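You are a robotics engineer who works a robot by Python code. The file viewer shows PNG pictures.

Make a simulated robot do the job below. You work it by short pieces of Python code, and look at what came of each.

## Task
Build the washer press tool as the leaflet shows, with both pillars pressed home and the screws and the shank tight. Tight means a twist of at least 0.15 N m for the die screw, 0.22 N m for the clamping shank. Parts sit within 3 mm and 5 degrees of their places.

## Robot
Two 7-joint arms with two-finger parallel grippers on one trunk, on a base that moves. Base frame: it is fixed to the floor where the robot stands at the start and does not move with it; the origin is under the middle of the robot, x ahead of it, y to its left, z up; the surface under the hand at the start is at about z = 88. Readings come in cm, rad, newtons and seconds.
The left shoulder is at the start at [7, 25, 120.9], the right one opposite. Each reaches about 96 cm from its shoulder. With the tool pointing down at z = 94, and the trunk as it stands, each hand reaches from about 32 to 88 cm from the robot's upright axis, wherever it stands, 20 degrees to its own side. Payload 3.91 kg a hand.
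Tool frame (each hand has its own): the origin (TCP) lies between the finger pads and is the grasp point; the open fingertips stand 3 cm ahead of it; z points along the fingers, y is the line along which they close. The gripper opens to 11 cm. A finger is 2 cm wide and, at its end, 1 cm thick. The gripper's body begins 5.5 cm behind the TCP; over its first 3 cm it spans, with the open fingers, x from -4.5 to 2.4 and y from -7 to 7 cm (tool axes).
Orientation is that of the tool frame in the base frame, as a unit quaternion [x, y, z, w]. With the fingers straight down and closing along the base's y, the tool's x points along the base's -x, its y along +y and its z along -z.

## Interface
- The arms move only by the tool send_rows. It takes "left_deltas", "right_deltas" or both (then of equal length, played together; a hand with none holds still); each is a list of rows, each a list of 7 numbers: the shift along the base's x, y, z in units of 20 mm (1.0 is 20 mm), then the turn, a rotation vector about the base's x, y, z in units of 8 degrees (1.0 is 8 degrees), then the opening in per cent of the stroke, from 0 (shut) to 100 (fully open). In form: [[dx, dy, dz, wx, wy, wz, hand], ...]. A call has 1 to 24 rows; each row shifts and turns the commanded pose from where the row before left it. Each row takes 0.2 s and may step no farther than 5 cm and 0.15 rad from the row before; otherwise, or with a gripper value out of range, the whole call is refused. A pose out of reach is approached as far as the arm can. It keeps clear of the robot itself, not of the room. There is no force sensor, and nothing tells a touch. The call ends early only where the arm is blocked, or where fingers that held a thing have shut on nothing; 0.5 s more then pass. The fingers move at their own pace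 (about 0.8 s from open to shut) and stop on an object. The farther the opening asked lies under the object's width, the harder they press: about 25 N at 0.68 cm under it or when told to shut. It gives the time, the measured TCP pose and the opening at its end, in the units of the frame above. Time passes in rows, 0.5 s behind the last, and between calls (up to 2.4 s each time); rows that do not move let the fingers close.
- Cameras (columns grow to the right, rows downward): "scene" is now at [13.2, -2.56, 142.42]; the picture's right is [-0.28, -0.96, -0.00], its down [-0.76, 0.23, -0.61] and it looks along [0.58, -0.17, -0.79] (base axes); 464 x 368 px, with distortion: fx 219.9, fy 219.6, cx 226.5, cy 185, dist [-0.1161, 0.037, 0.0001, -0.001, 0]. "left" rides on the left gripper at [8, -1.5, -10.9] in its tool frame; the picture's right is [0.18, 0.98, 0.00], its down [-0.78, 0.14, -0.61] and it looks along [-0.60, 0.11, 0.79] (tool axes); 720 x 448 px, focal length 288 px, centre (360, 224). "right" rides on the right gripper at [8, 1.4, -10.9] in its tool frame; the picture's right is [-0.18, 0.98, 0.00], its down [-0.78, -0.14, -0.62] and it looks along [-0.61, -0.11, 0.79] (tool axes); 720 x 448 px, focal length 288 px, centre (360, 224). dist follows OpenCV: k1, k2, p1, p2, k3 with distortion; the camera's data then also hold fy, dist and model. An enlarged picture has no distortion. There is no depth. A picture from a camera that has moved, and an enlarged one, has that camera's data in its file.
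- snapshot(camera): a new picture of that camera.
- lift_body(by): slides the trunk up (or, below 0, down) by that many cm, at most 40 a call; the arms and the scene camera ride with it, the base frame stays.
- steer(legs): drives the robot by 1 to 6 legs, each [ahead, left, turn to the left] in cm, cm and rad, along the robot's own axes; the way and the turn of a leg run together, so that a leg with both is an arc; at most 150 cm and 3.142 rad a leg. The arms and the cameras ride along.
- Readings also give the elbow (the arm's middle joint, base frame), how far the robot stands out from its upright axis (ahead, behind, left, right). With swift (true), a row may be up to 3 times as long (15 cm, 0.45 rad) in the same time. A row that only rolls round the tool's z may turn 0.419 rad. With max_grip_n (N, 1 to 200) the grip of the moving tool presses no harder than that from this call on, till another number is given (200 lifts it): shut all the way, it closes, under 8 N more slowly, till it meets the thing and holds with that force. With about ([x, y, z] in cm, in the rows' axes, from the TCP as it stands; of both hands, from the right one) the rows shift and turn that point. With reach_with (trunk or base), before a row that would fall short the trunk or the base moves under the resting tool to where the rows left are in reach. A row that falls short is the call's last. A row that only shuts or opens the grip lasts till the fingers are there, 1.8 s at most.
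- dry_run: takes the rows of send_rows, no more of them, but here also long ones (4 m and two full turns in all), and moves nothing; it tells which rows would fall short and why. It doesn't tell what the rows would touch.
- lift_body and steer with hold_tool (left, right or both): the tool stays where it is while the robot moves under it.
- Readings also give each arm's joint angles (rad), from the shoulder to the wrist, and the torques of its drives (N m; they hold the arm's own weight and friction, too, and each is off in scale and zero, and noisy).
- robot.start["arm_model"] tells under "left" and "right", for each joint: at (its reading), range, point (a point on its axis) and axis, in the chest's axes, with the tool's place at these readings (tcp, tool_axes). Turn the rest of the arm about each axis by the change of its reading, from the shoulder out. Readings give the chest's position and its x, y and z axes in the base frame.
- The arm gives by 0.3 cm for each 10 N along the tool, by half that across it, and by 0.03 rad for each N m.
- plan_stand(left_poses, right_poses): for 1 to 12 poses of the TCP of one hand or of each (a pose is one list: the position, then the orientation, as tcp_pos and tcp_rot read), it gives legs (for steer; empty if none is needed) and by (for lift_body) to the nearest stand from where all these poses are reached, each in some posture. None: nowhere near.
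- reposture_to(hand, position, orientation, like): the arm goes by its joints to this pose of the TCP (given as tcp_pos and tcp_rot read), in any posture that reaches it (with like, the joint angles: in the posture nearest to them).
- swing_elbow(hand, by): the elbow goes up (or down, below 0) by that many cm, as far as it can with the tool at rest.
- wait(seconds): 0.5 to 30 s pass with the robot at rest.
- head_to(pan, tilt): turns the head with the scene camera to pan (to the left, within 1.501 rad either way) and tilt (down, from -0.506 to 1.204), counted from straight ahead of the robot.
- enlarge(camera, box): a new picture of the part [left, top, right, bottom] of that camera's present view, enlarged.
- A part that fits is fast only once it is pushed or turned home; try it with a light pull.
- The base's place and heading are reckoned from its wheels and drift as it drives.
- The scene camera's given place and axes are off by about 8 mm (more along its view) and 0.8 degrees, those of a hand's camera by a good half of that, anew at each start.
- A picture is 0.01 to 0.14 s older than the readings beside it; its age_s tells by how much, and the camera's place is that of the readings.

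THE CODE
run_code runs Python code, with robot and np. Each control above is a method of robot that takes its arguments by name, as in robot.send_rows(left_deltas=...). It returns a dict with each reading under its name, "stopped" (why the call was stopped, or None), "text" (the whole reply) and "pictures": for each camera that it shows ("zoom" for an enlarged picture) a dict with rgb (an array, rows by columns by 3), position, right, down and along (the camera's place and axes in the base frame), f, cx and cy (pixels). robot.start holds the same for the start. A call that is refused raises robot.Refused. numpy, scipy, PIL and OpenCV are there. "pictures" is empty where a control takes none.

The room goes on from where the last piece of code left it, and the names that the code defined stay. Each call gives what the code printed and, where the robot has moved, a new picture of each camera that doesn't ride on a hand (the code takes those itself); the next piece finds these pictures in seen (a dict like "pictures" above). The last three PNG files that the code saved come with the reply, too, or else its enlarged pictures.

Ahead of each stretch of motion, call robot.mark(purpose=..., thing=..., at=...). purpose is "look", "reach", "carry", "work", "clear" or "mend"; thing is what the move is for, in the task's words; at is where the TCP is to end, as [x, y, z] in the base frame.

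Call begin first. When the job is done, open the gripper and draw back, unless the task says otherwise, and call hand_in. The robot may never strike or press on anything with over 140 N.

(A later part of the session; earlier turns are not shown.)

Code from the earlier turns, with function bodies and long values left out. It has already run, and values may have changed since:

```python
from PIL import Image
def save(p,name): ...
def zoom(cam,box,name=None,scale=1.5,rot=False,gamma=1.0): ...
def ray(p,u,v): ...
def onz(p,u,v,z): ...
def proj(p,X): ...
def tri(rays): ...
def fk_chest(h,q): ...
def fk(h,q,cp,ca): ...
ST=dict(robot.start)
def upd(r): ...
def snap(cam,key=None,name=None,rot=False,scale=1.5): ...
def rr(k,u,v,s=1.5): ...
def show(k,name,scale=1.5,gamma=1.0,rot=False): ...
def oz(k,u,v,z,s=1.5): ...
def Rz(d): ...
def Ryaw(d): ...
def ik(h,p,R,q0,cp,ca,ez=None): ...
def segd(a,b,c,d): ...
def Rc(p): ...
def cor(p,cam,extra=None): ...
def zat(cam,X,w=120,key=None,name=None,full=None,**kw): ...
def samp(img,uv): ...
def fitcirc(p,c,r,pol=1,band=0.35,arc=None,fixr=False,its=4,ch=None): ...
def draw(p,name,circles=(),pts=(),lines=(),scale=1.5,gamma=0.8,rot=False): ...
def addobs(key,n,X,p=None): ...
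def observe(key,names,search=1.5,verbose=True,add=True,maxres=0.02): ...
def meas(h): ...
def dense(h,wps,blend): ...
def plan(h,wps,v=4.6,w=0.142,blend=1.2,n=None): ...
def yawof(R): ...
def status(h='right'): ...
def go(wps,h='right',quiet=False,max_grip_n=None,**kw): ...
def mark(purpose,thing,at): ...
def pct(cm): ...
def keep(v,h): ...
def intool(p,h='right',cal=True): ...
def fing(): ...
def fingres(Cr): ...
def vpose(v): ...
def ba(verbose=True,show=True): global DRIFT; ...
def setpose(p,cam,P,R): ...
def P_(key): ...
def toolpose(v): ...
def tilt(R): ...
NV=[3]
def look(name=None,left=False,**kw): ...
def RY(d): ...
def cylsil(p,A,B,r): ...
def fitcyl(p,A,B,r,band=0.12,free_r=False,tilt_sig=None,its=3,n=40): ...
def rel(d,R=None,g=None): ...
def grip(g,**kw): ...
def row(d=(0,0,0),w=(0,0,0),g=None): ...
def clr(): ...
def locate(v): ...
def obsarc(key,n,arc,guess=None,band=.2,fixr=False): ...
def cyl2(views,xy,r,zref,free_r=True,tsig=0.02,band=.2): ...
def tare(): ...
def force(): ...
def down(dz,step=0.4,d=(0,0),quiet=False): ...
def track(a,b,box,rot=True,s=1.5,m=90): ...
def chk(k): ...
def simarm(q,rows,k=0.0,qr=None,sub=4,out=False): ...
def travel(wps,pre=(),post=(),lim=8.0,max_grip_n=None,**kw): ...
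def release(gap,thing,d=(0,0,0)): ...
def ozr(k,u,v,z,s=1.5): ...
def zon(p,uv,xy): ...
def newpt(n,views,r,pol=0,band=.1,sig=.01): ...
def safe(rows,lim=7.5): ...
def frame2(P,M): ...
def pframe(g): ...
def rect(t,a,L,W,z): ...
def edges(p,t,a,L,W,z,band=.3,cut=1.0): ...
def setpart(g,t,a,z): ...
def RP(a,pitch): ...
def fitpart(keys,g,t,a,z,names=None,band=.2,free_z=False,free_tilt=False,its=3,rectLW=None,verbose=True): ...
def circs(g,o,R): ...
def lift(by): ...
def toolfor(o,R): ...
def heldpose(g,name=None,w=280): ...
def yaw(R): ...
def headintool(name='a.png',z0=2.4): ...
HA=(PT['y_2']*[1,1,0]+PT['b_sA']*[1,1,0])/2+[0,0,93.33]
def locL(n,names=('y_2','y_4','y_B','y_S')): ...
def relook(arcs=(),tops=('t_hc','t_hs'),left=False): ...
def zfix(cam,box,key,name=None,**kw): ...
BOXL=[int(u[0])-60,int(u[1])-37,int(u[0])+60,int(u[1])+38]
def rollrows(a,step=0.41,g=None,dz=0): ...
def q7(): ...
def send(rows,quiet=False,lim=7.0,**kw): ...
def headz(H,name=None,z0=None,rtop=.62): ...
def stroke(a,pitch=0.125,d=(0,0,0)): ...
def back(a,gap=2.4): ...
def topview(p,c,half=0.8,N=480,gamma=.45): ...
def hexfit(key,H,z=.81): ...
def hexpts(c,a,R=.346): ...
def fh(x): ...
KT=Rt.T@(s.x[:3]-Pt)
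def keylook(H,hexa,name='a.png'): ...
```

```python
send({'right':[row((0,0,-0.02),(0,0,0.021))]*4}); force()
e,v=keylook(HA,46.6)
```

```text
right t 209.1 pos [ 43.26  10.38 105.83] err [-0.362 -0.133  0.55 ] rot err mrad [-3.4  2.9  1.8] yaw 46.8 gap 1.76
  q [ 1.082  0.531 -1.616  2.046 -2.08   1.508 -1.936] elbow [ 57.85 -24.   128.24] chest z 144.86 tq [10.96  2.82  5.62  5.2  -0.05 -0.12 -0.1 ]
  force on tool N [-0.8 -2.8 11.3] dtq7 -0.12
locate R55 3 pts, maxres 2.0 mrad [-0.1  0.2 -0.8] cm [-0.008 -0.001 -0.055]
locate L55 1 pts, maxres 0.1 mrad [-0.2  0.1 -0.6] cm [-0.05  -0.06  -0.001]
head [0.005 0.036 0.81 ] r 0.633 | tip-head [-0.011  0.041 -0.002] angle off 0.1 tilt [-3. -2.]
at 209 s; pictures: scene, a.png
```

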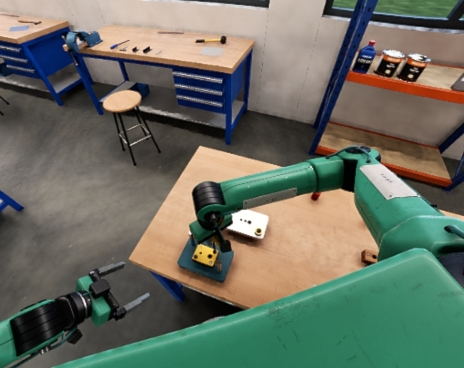

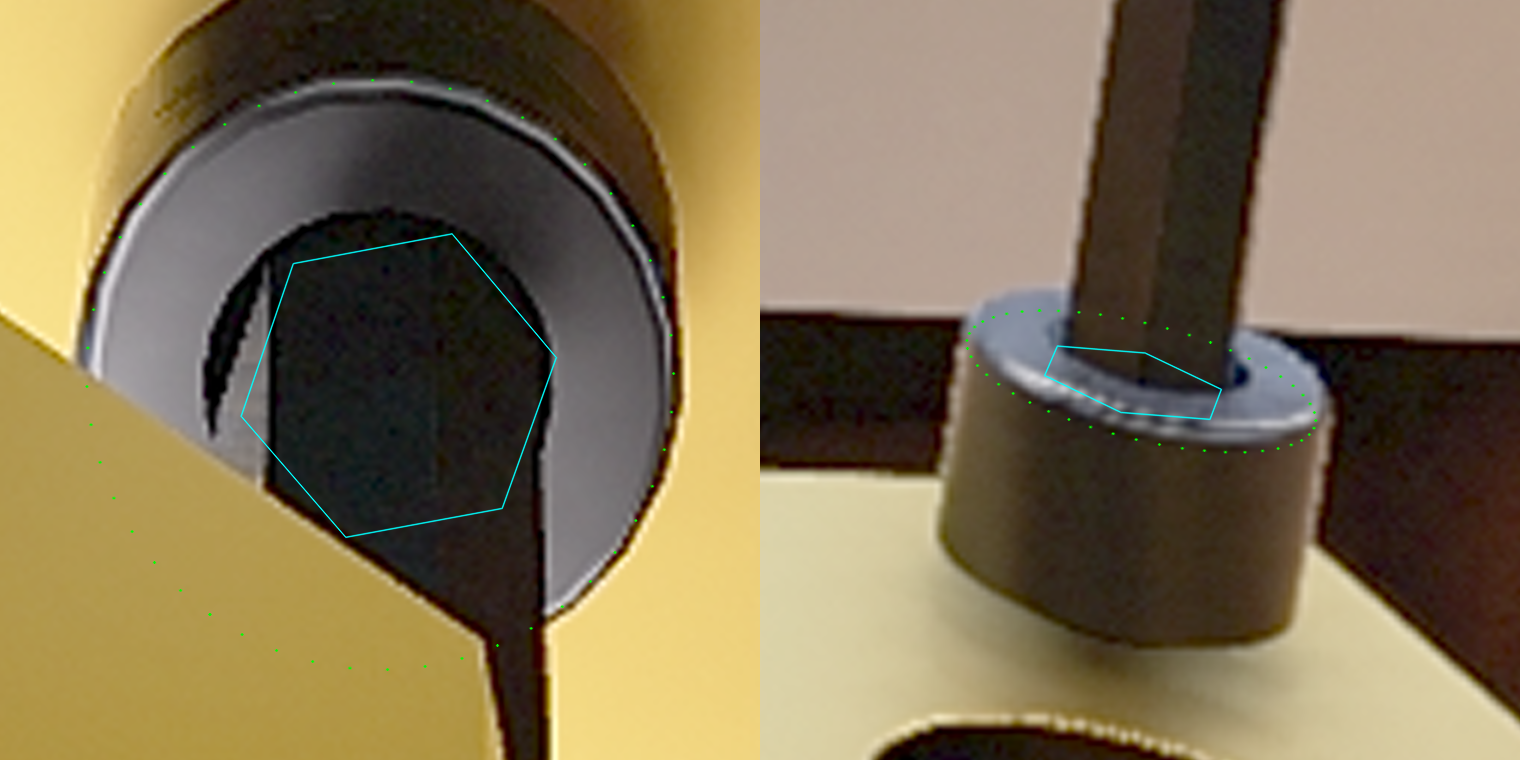

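```python
n=NV[0]; zat('left',HA+[-.8,1.5,1.8],key=f'L{n}_c',name='b.png',rot=True,gamma=.5)
print('transition z before',zon(P_('L50_b'),(720-624/1.5,448-113/1.5),[43.06,9.95]))
# average several frames for a clean dark view
A=np.mean([zoom('right',[300,80,420,155])['rgb'].astype(float) for i in range(6)],0)
u=proj(intool(zoom('right',[300,80,420,155])),KT).astype(int); C=A[u[1]-70:u[1]+70,u[0]-70:u[0]+70]
Image.fromarray((255*np.clip(C/70,0,1)**.6).astype(np.uint8)).resize((840,840),Image.BICUBIC).save('a.png')
```

```text
transition z before [43.075  9.968 98.052]
at 209 s; pictures: b.png, a.png
```

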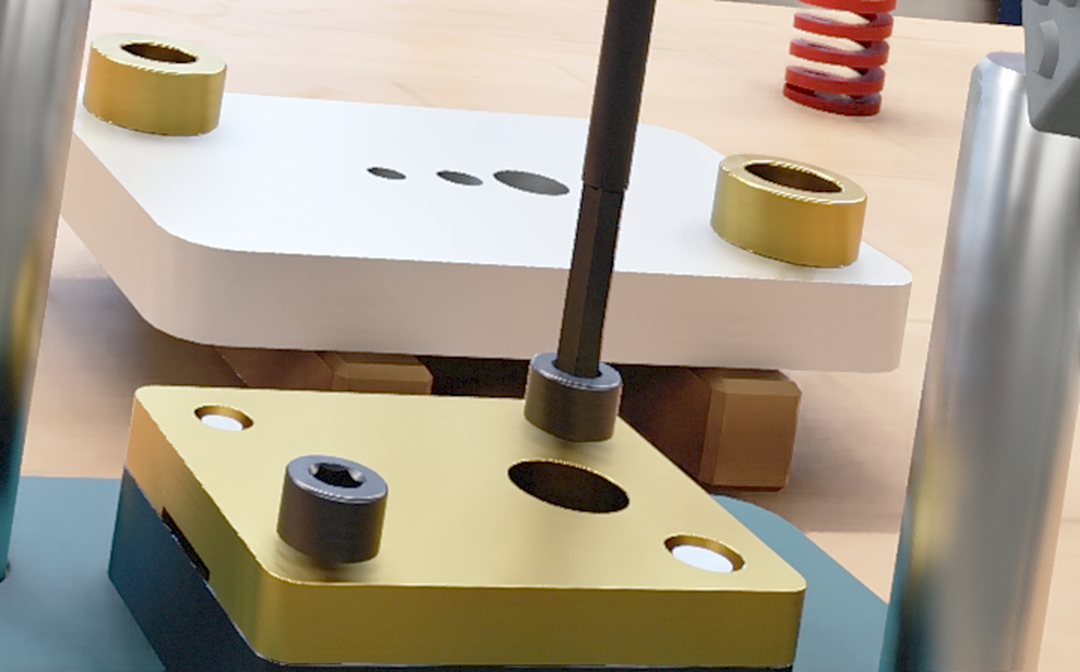

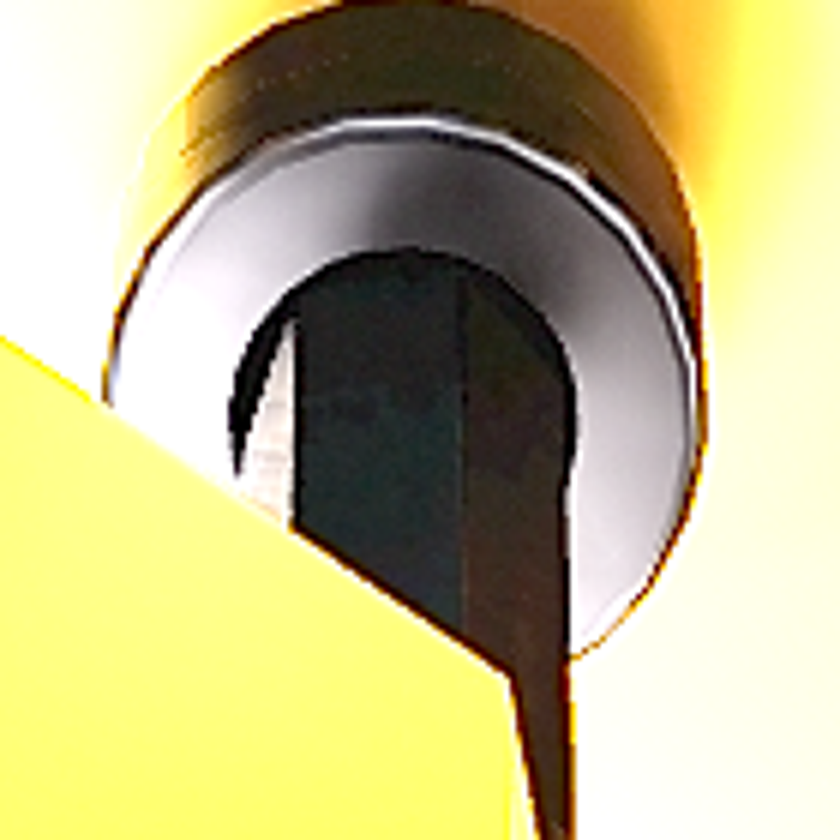

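```python
send({'right':[row((0,0,0),(0,0,-0.08))]*14}); force()
e,v=keylook(HA,46.6)
```

```text
right t 212.3 pos [ 43.31  10.3  105.66] err [-0.312 -0.213  0.38 ] rot err mrad [-7.3  5.2  2.5] yaw -17.4 gap 1.76
  q [ 0.929  0.525 -1.443  2.04  -2.154  1.634 -0.895] elbow [ 54.99 -24.9  123.73] chest z 144.86 tq [ 9.45  2.9   5.77  6.91 -0.2  -0.37  0.04]
  force on tool N [ 1.6 -2.5  9.5] dtq7 0.02
locate R56 4 pts, maxres 2.6 mrad [-0.  -0.1  0.4] cm [0.031 0.014 0.049]
locate L56 1 pts, maxres 0.1 mrad [-0.1  0.2 -0.6] cm [-0.05  -0.059 -0.004]
head [-0.014  0.027  0.81 ] r 0.618 | tip-head [ 0.085  0.078 -0.051] angle off -3.9 tilt [-4.3 -5.8]
at 212 s; pictures: scene, a.png
```

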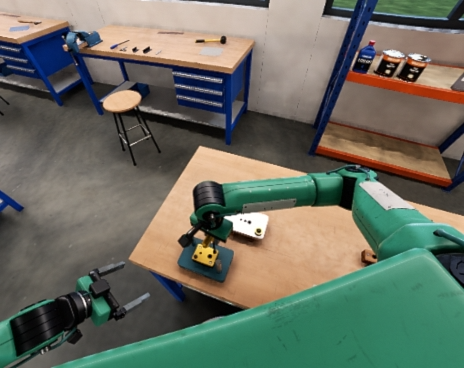

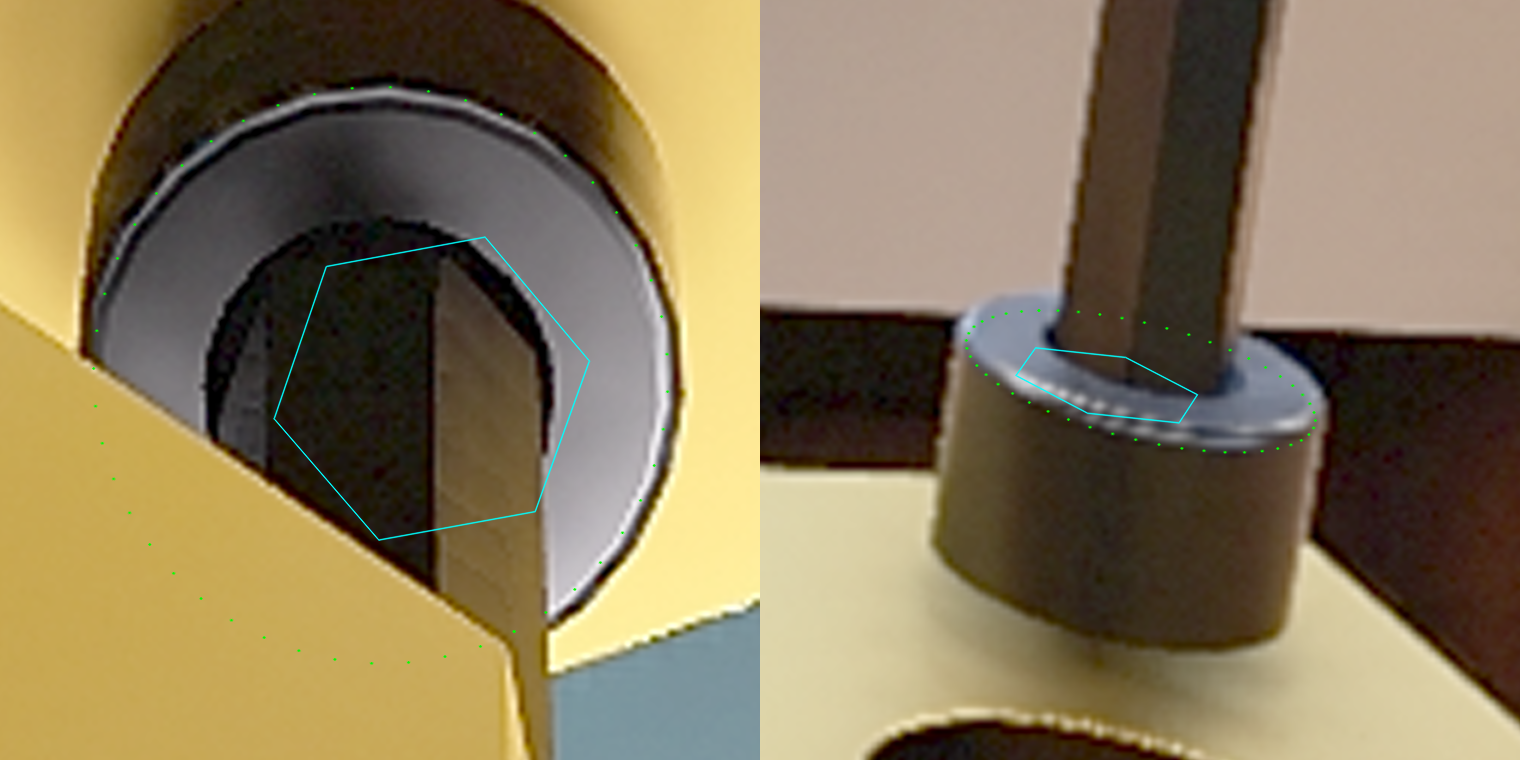

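```python
zfix('left',BOXL,'La_')
def turn(a,step=0.1,d=(0,0,0)):
    n=int(np.ceil(abs(a)/step)); send({'right':[row(np.array(d)/n,(0,0,-a/n))]*n},quiet=True,lim=8.5)
    print('yaw %.1f'%yawof(meas('right')[1]),'z',ST['right_tcp_pos'][2],'gap',ST['right_finger_gap'],'tq7',ST['right_joint torques'][6],'q7',q7(),clr()); return force()
turn(0.6,d=(-0.05,-0.05,0))
zfix('left',BOXL,'Lb_'); print((track('La_','Lb_',(515,335,630,390))-track('La_','Lb_',(660,460,760,520)))/72)
e,v=keylook(HA,46.6)
```

```text
yaw -51.8 z 105.67 gap 1.76 tq7 0.03 q7 -0.337 (np.float64(15.8), np.float64(18.1))
  force on tool N [ 2.3 -2.6  9.5] dtq7 0.01
[-0.005  0.003]
locate R57 4 pts, maxres 3.3 mrad [-0.4  0.1  0.6] cm [ 0.002 -0.026  0.067]
locate L57 1 pts, maxres 0.1 mrad [-0.1  0.1 -0.5] cm [-0.044 -0.052 -0.002]
head [-0.018  0.023  0.81 ] r 0.620 | tip-head [ 0.101  0.05  -0.063] angle off 21.6 tilt [ 4.3 -4.8]
at 214 s; pictures: scene, a.png
```

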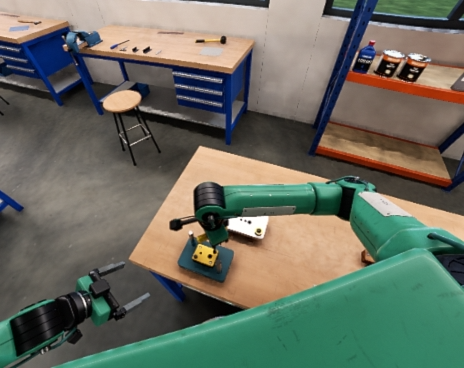

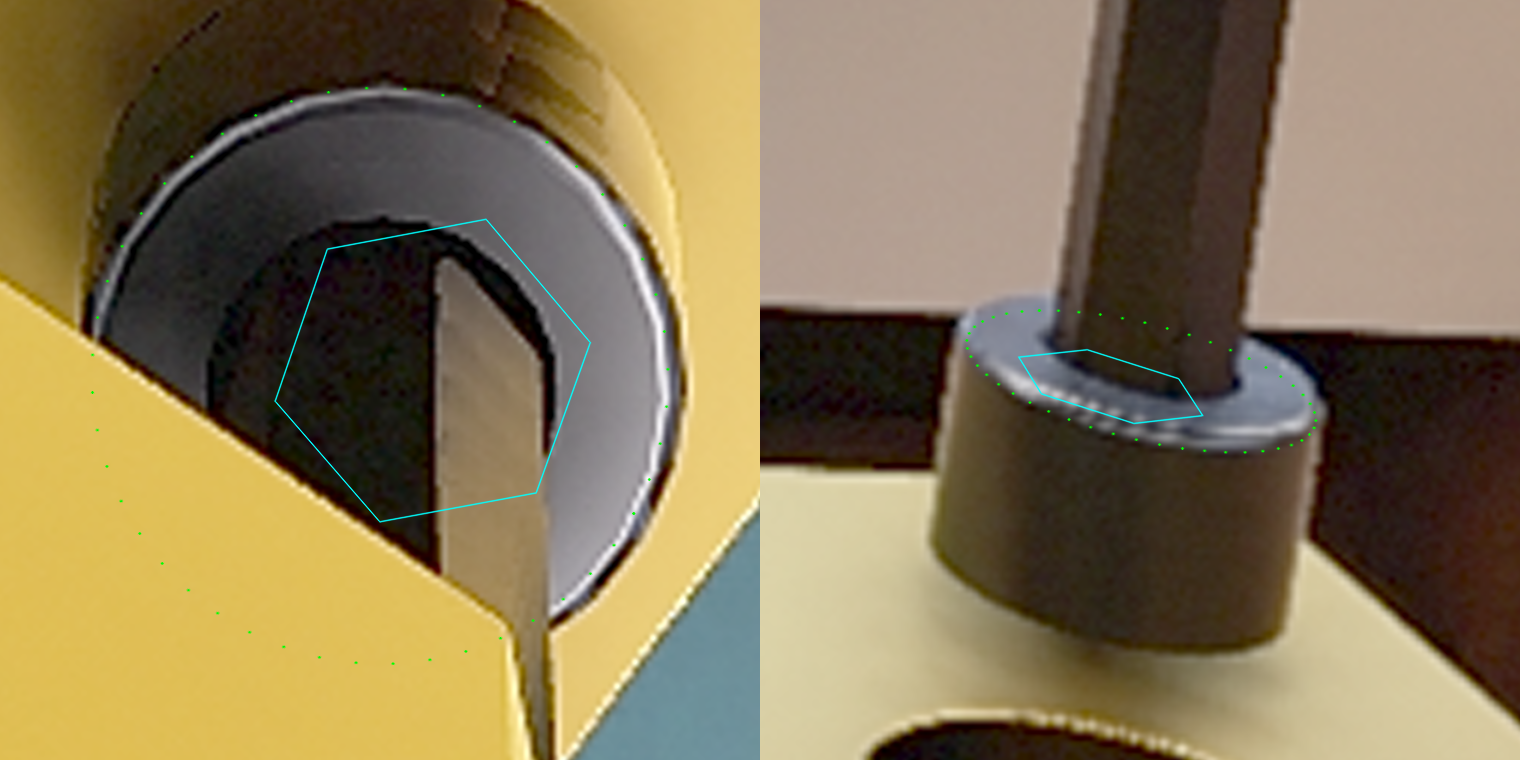

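```python
turn(0.45)
zfix('left',BOXL,'Lb_'); print((track('La_','Lb_',(525,350,615,392))-track('La_','Lb_',(500,390,640,455)))/72)
e,v=keylook(HA,46.6)
print([robot.snapshot(camera='scene').get('right_joint torques') for i in range(2)])
```

```text
yaw -77.4 z 105.78 gap 1.76 tq7 -0.11 q7 0.061 (np.float64(13.6), np.float64(15.9))
  force on tool N [ 1.7 -2.5  8.8] dtq7 -0.13
[-0.004  0.019]
locate R58 3 pts, maxres 2.3 mrad [-0.1  0.   0.4] cm [0.026 0.019 0.045]
locate L58 1 pts, maxres 0.1 mrad [-0.2  0.1 -0.6] cm [-0.048 -0.059  0.001]
head [-0.014  0.028  0.81 ] r 0.621 | tip-head [ 0.097  0.099 -0.054] angle off -3.9 tilt [ 2.6 -8.6]
[None, None]
at 215 s; pictures: scene, a.png
```

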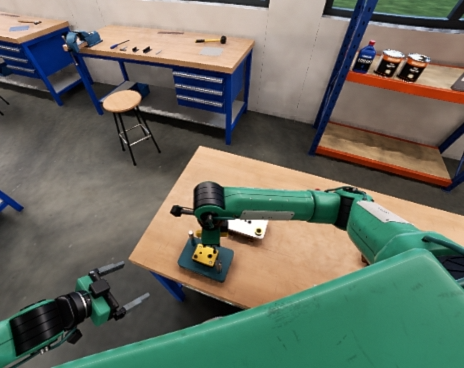

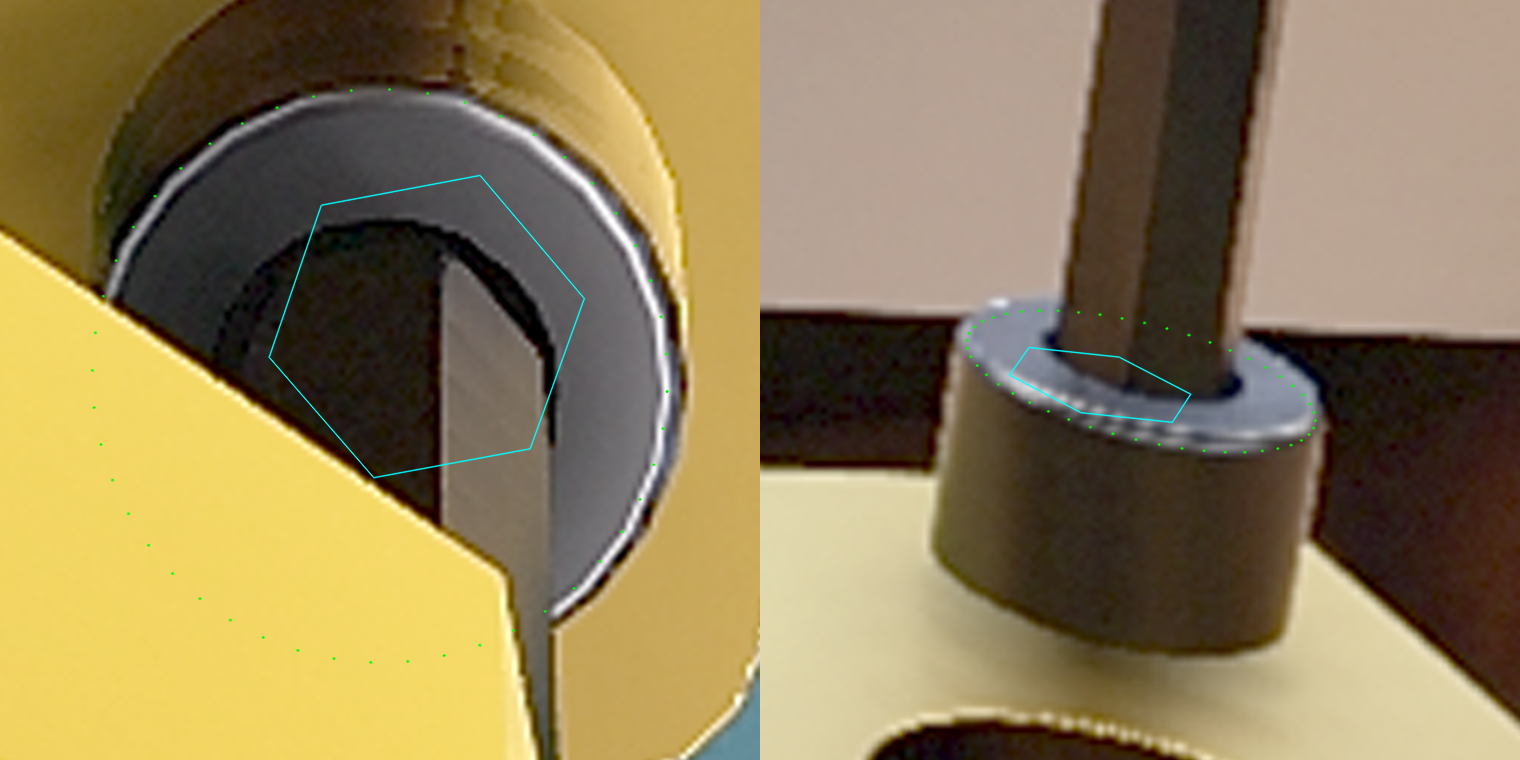

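```python
upd(robot.swing_elbow(hand='right',by=16)); status()
turn(0.45,d=(-0.03,-0.07,0))
zfix('left',BOXL,'Lb_'); print((track('La_','Lb_',(525,350,615,392))-track('La_','Lb_',(500,390,640,455)))/72)
e,v=keylook(HA,46.6)
```

```text
right t 217.0 pos [ 43.15  10.35 105.87] err [-0.422 -0.113  0.59 ] rot err mrad [2.5 3.1 4.5] yaw -77.4 gap 1.76
  q [ 1.278  0.506 -1.836  2.047 -1.997  1.339  0.319] elbow [ 59.82 -21.94 134.14] chest z 144.78 tq [12.68  3.33  6.27  5.   -0.35  0.65 -0.06]
yaw -103.4 z 105.59 gap 1.76 tq7 0.01 q7 0.754 (np.float64(24.6), np.float64(27.2))
  force on tool N [-1.1  0.6  4.9] dtq7 -0.01
[-0.013  0.021]
locate R59 1 pts, maxres 0.0 mrad [-0. -0.  0.] cm [ 0.009 -0.005 -0.001]
locate L59 1 pts, maxres 0.1 mrad [-0.1  0.2 -0.5] cm [-0.049 -0.051 -0.015]
head [-0.002  0.05   0.81 ] r 0.606 | tip-head [ 0.109  0.262 -0.259] angle off 30.0 tilt [-0.3 10.1]
at 218 s; pictures: scene, a.png
```

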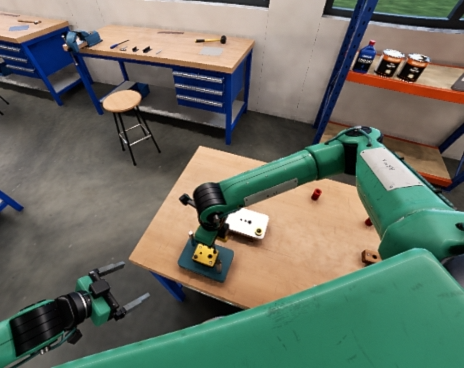

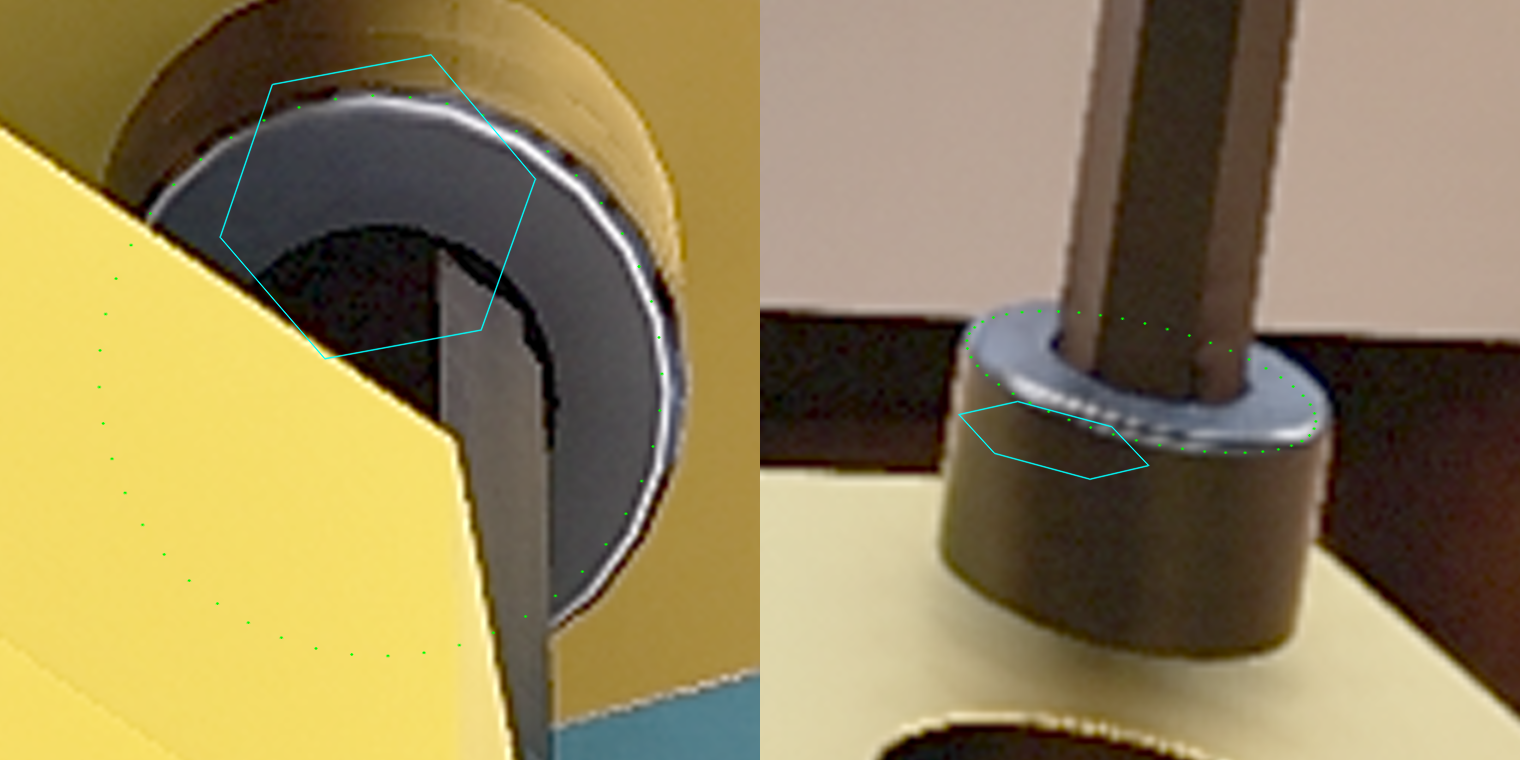

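```python
turn(0.35,d=(0,0,-0.22),step=.07)
zfix('left',BOXL,'Lb_'); print((track('La_','Lb_',(525,350,615,392))-track('La_','Lb_',(500,390,640,455)))/72)
e,v=keylook(HA,46.6); snap('right',None,'b.png'); zat('left',HA+[-.8,1.5,1.8],name='c.png',rot=True,gamma=.5);
```

```text
yaw -123.6 z 105.26 gap 1.76 tq7 0.02 q7 1.08 (np.float64(23.6), np.float64(26.2))
  force on tool N [0.  0.4 5.4] dtq7 0.00
[-0.005  0.026]
locate R60 1 pts, maxres 0.1 mrad [-0.2  0.6  0. ] cm [-0.113 -0.049  0.036]
locate L60 1 pts, maxres 0.1 mrad [-0.1  0.2 -0.5] cm [-0.049 -0.052 -0.012]
head [-0.032  0.028  0.81 ] r 0.636 | tip-head [ 0.214  0.181 -0.492] angle off 9.8 tilt [-0.   5.7]
at 220 s; pictures: scene, a.png, b.png, c.png
```

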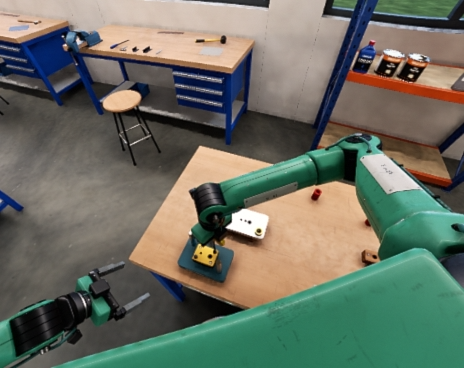

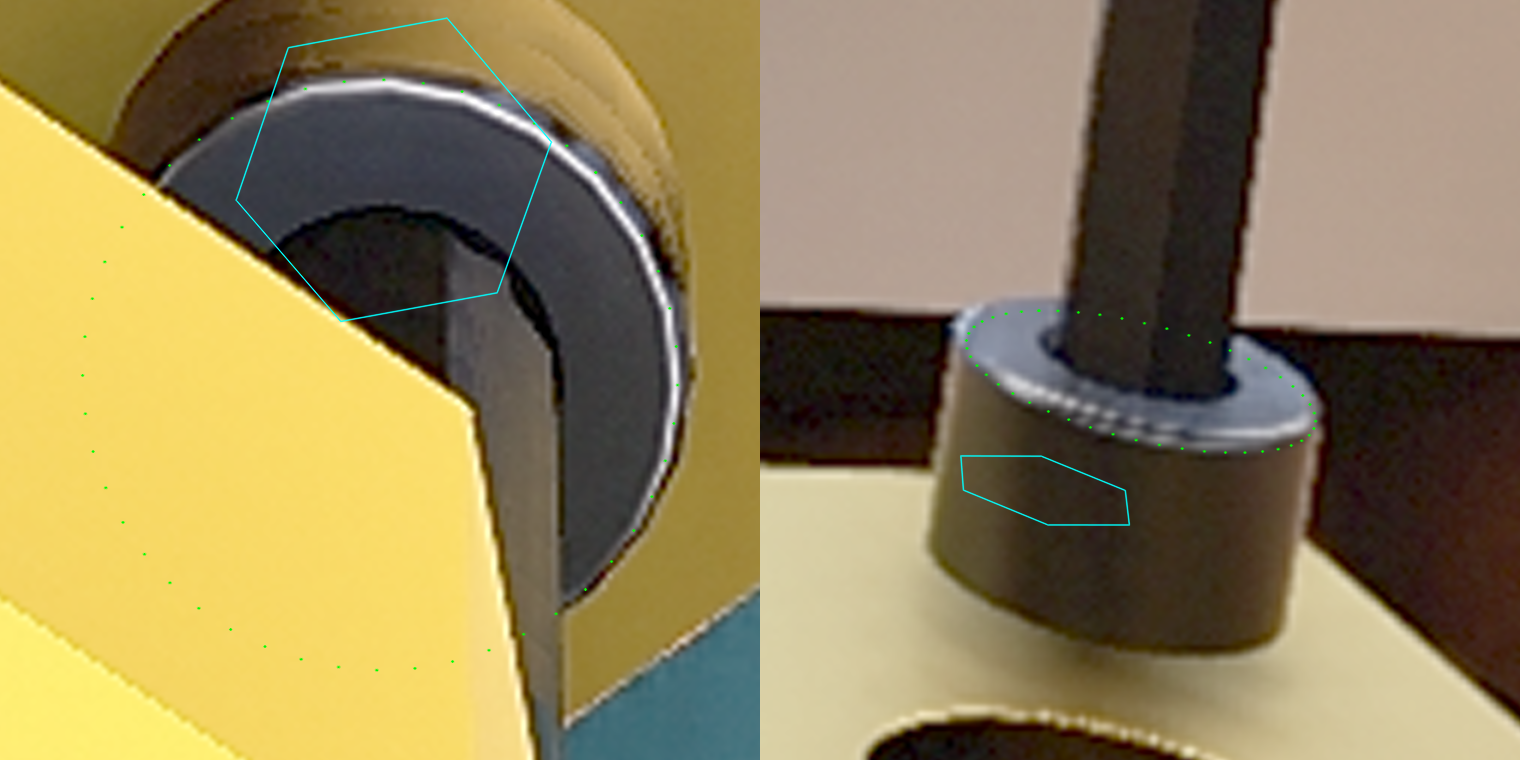

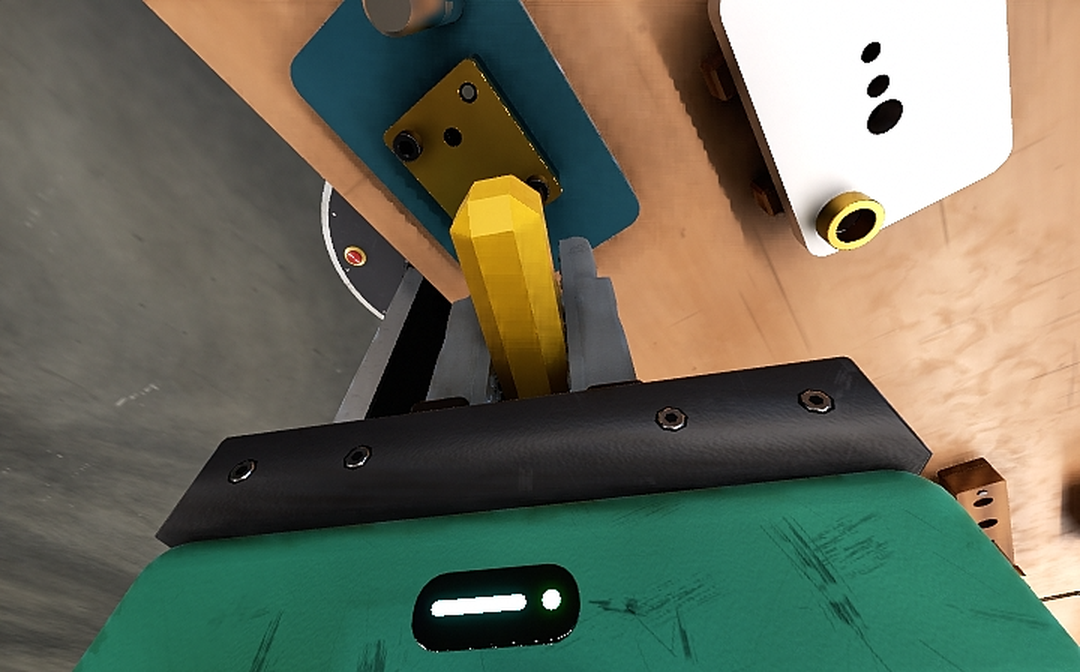

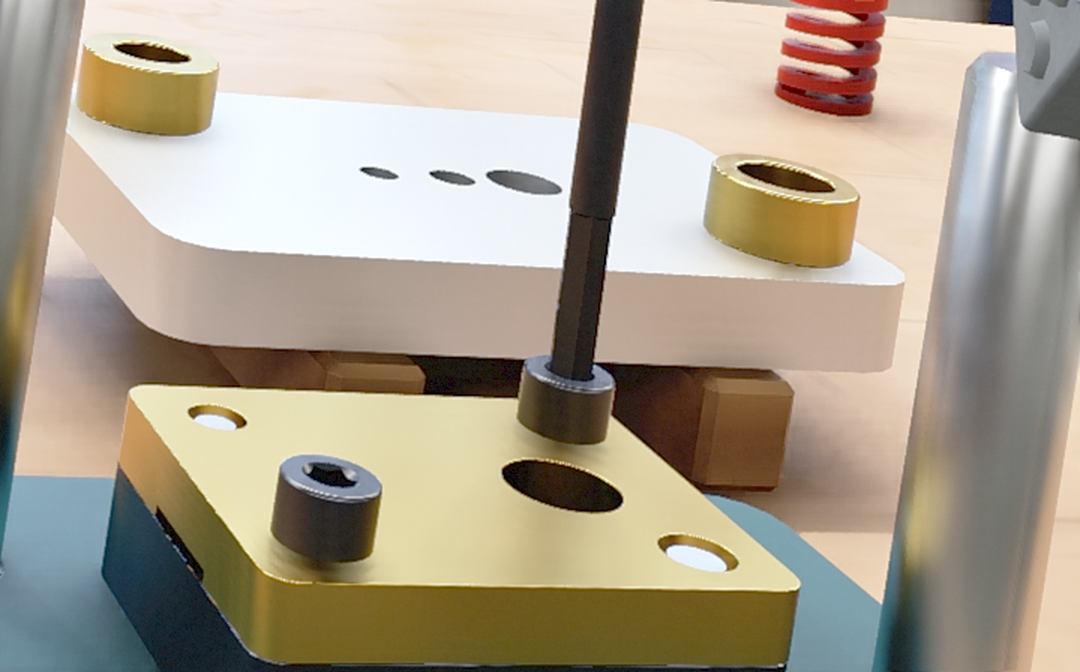

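```python
zfix('right',[280,105,400,180],'Rh0_')
def handle():
    zfix('right',[280,105,400,180],'Rh1_'); d=track('Rh0_','Rh1_',(150,60,850,600),rot=False,m=60); print('  handle shift px',d.round(1)); return d
g0=ST['right_finger_gap']
for i in range(5):
    turn(0.3); d=handle()
    zfix('left',BOXL,'Lb_'); print('  head',(track('La_','Lb_',(525,350,615,392))-track('La_','Lb_',(500,390,640,455)))/72)
    if ST['right_joint torques'][6]>0.22 or ST['right_finger_gap']>g0+0.04 or abs(d[0])>25: break
show('Rh1_','a.png'); show('Lb_','b.png',rot=True)
```

```text
yaw -140.7 z 105.37 gap 1.76 tq7 -0.05 q7 1.368 (np.float64(22.9), np.float64(25.4))
  force on tool N [ 1.  -0.3  4.6] dtq7 -0.07
  handle shift px [-0.1  0.1]
  head [-0.001  0.032]
yaw -157.7 z 105.27 gap 1.76 tq7 -0.03 q7 1.642 (np.float64(21.9), np.float64(24.5))
  force on tool N [ 0.6 -0.1  4.9] dtq7 -0.05
  handle shift px [-0.1  0.2]
  head [-0.015  0.031]
yaw -175.1 z 105.3 gap 1.76 tq7 0.0 q7 1.932 (np.float64(21.1), np.float64(23.6))
  force on tool N [1.9 0.4 5. ] dtq7 -0.02
  handle shift px [-0.2  0.3]
  head [-0.01  0.04]
yaw 167.6 z 105.29 gap 1.76 tq7 0.02 q7 2.211 (np.float64(20.1), np.float64(22.5))
  force on tool N [ 1.6 -1.   5.4] dtq7 0.00
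  handle shift px [-0.7  0.7]
  head [-0.013  0.043]
yaw 150.9 z 105.29 gap 1.76 tq7 -0.08 q7 2.48 (np.float64(18.9), np.float64(21.3))
  force on tool N [ 1.2 -1.   4.4] dtq7 -0.10
  handle shift px [-0.8  1. ]
  head [-0.012  0.046]
at 224 s; pictures: scene, a.png, b.png
```

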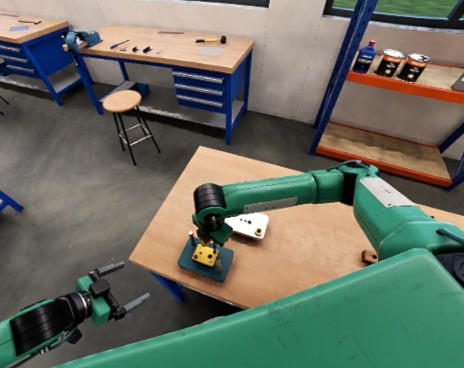

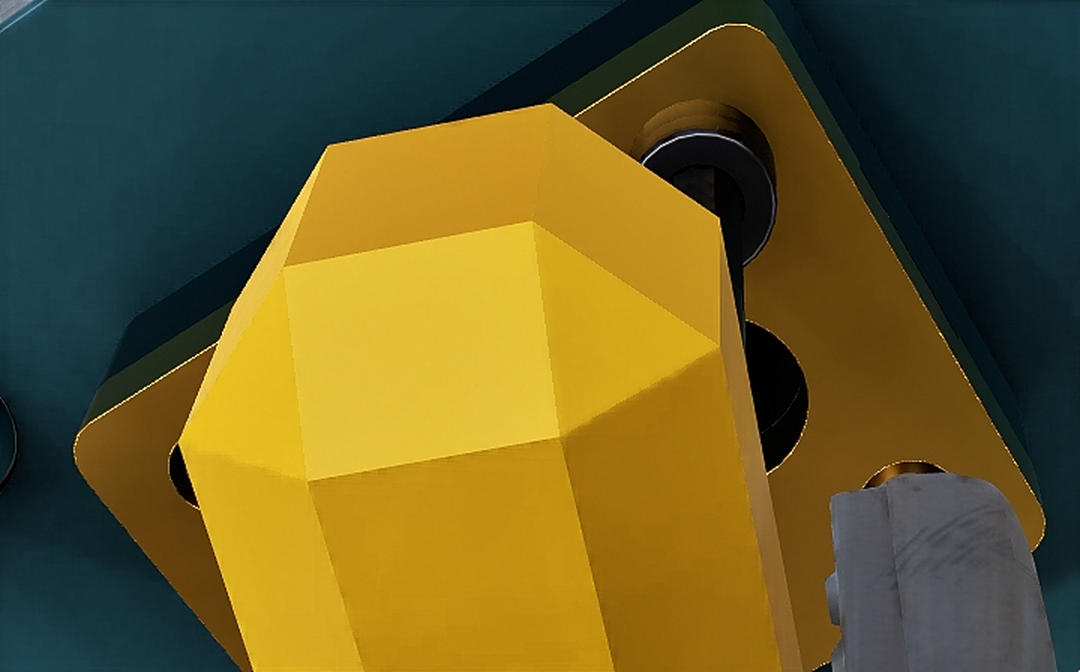

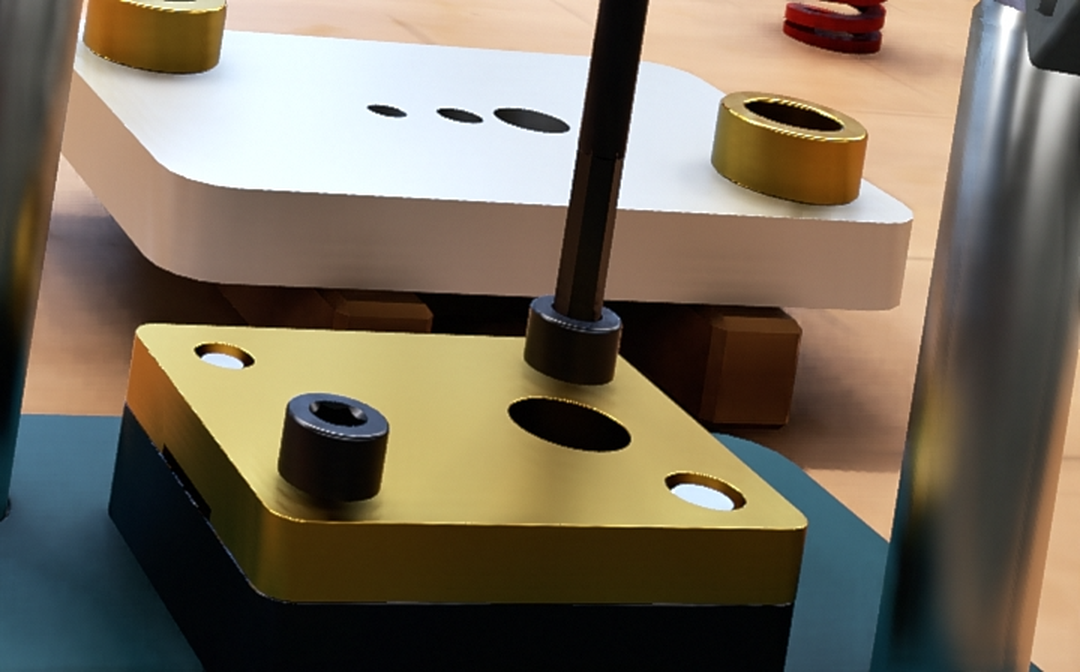

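```python
for i in range(2):
    turn(0.26); d=handle()
    zfix('left',BOXL,'Lb_'); print('  head',(track('La_','Lb_',(525,350,615,392))-track('La_','Lb_',(500,390,640,455)))/72)
    if ST['right_joint torques'][6]>0.22 or ST['right_finger_gap']>g0+0.04 or abs(d[0])>25: break
e,v=keylook(HA,46.6)
```

```text
yaw 135.6 z 105.28 gap 1.76 tq7 -0.09 q7 2.728 (np.float64(18.1), np.float64(20.5))
  force on tool N [ 2.4 -1.1  2.8] dtq7 -0.11
  handle shift px [-1.2  1.3]
  head [-0.     0.057]
yaw 120.8 z 105.28 gap 1.76 tq7 -0.05 q7 2.96 (np.float64(17.0), np.float64(19.3))
  force on tool N [ 0.9 -1.6  2.2] dtq7 -0.07
  handle shift px [-0.7  1.4]
  head [-0.008  0.06 ]
locate R61 2 pts, maxres 2.7 mrad [ 0.  -0.   0.7] cm [-0.048 -0.01   0.003]
locate L61 1 pts, maxres 0.1 mrad [-0.2  0.1 -0.6] cm [-0.048 -0.058 -0.001]
head [-0.009 -0.007  0.81 ] r 0.622 | tip-head [ 0.095 -0.206 -0.486] angle off 14.3 tilt [ 1.4 -4. ]
at 226 s; pictures: scene, a.png
```

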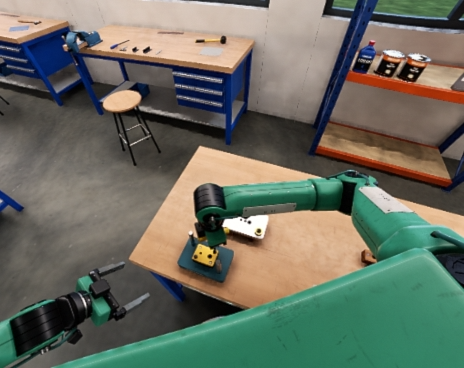

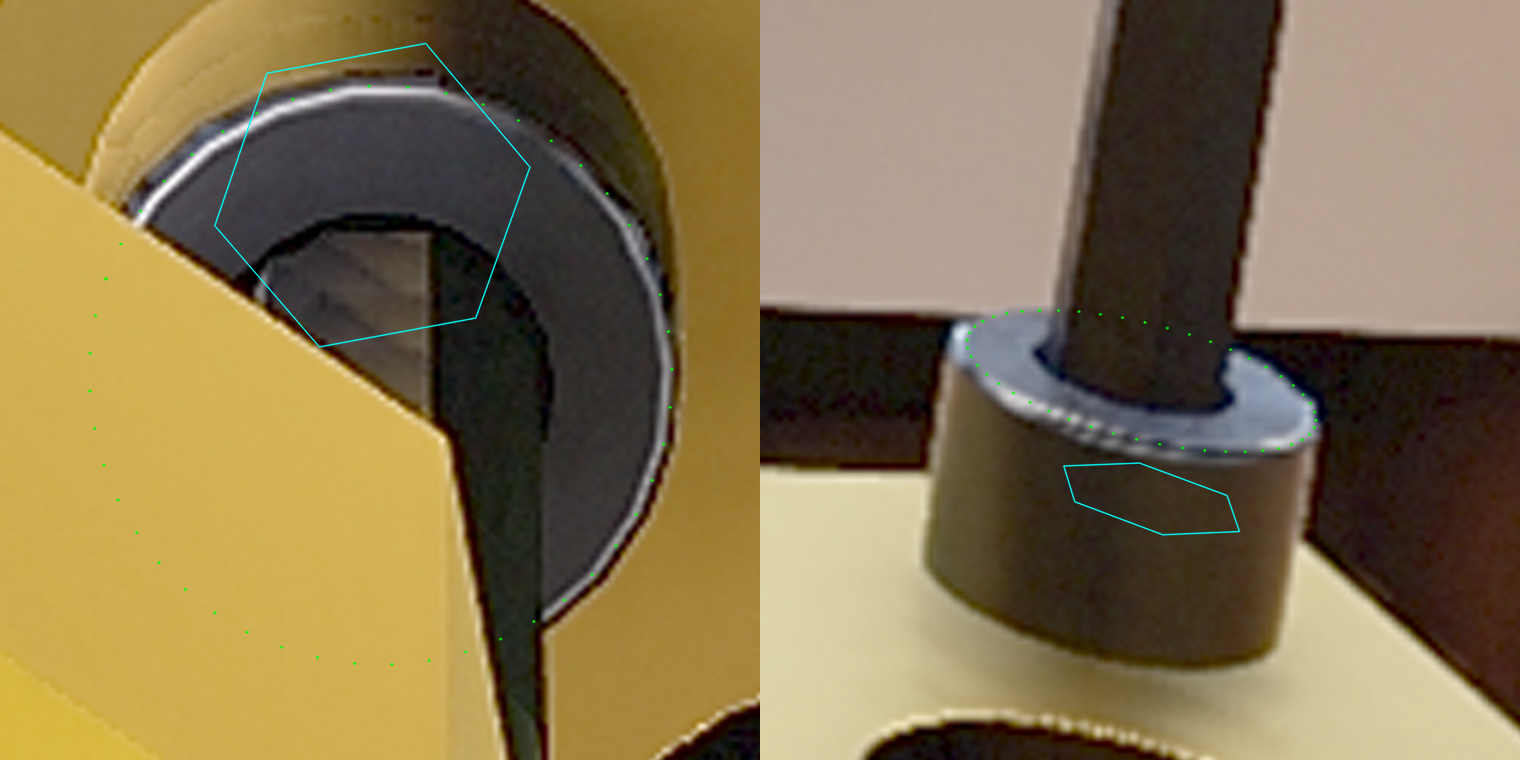

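```python
hexA=(yawof(toolpose(v)[1])+3)%60; print(hexA)
send({'right':[row((0,0,0.25),(0,0,0.05)),row((0,0,0.5))]+rollrows(4.189)}); tare()
KT=np.array([-0.1,0.0,11.65])
e,v=keylook(HA,hexA)
```

```text
3.867738580012869
right t 229.6 pos [ 43.2   10.27 105.88] err [-0.342 -0.123  0.07 ] rot err mrad [-1.9 -2.1 -1.5] yaw 3.6 gap 1.76
  q [ 1.443  0.454 -2.016  2.053 -1.93   1.192 -1.025] elbow [ 60.8  -18.79 139.27] chest z 144.76 tq [14.6   2.1   8.73  5.33  0.06  0.28 -0.03]
locate R62 4 pts, maxres 2.3 mrad [ 0.1 -0.   0.2] cm [0.016 0.019 0.004]
locate L62 1 pts, maxres 0.1 mrad [-0.1  0.2 -0.6] cm [-0.051 -0.055 -0.011]
head [-0.024  0.023  0.81 ] r 0.626 | tip-head [0.199 0.034 0.155] angle off -0.3 tilt [ 1.1 -2.1]
at 230 s; pictures: scene, a.png
```

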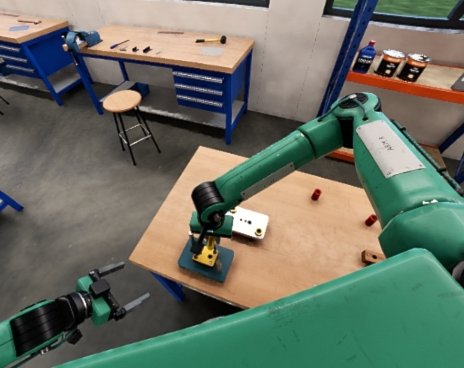

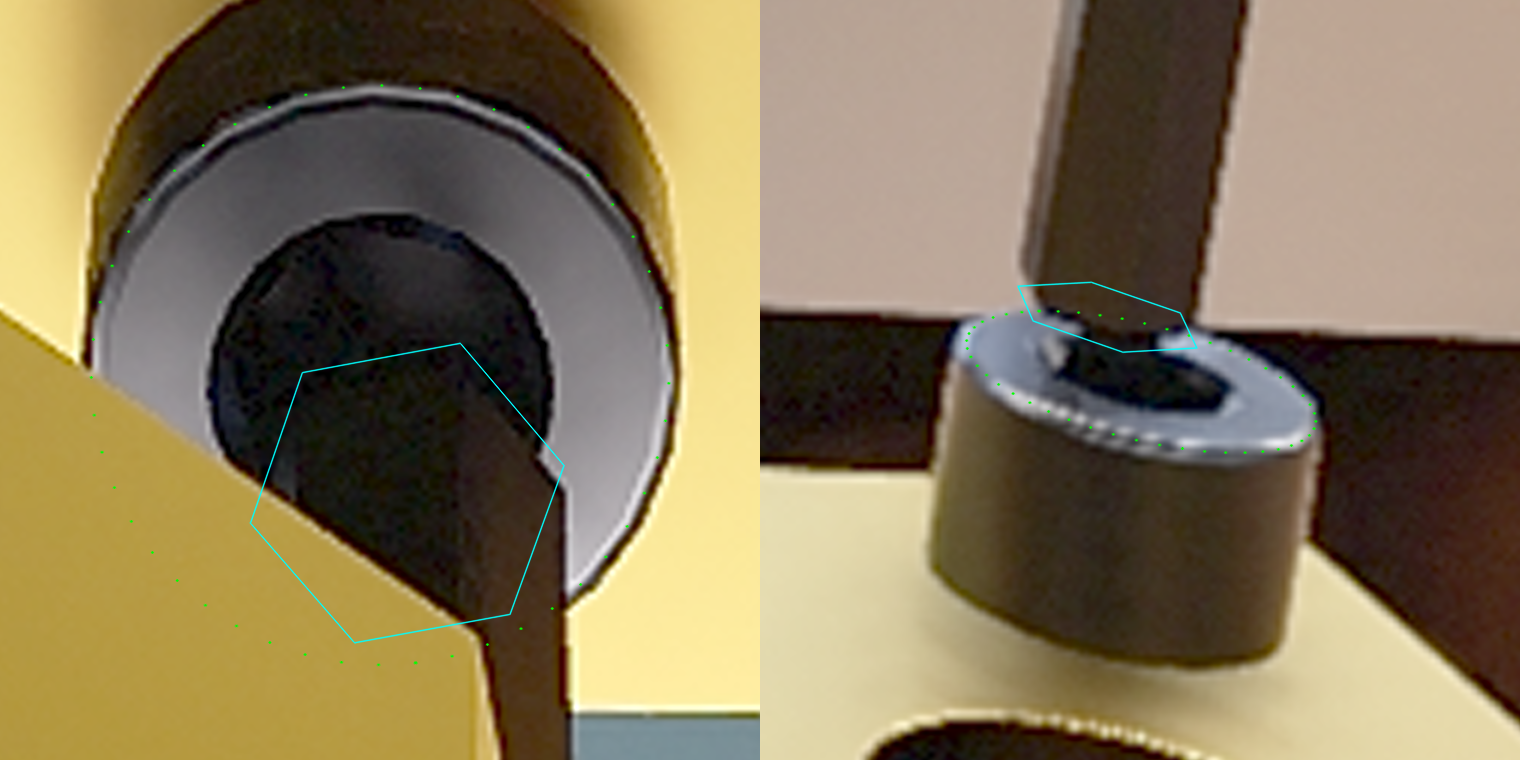

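```python
KT=np.array([-0.085,0.0,11.59])
send({'right':[row((-0.07,-0.015,-0.05))]*2}); tare()
e,v=keylook(HA,hexA)
```

```text
right t 230.3 pos [ 43.02  10.28 105.85] err [-0.382 -0.083  0.14 ] rot err mrad [-1.9 -2.1  0.5] yaw 3.7 gap 1.76
  q [ 1.442  0.454 -2.018  2.056 -1.934  1.194 -1.019] elbow [ 60.89 -18.99 138.98] chest z 144.94 tq [14.19  1.56  8.76  5.73  0.02  0.23  0.01]
locate R63 4 pts, maxres 2.3 mrad [-0.4 -0.1 -0. ] cm [ 0.024 -0.088  0.018]
locate L63 1 pts, maxres 0.1 mrad [-0.1  0.2 -0.5] cm [-0.048 -0.053 -0.01 ]
head [-0.019  0.021  0.81 ] r 0.630 | tip-head [ 0.037 -0.047  0.126] angle off -0.3 tilt [ 1.3 -1.8]
at 230 s; pictures: scene, a.png
```

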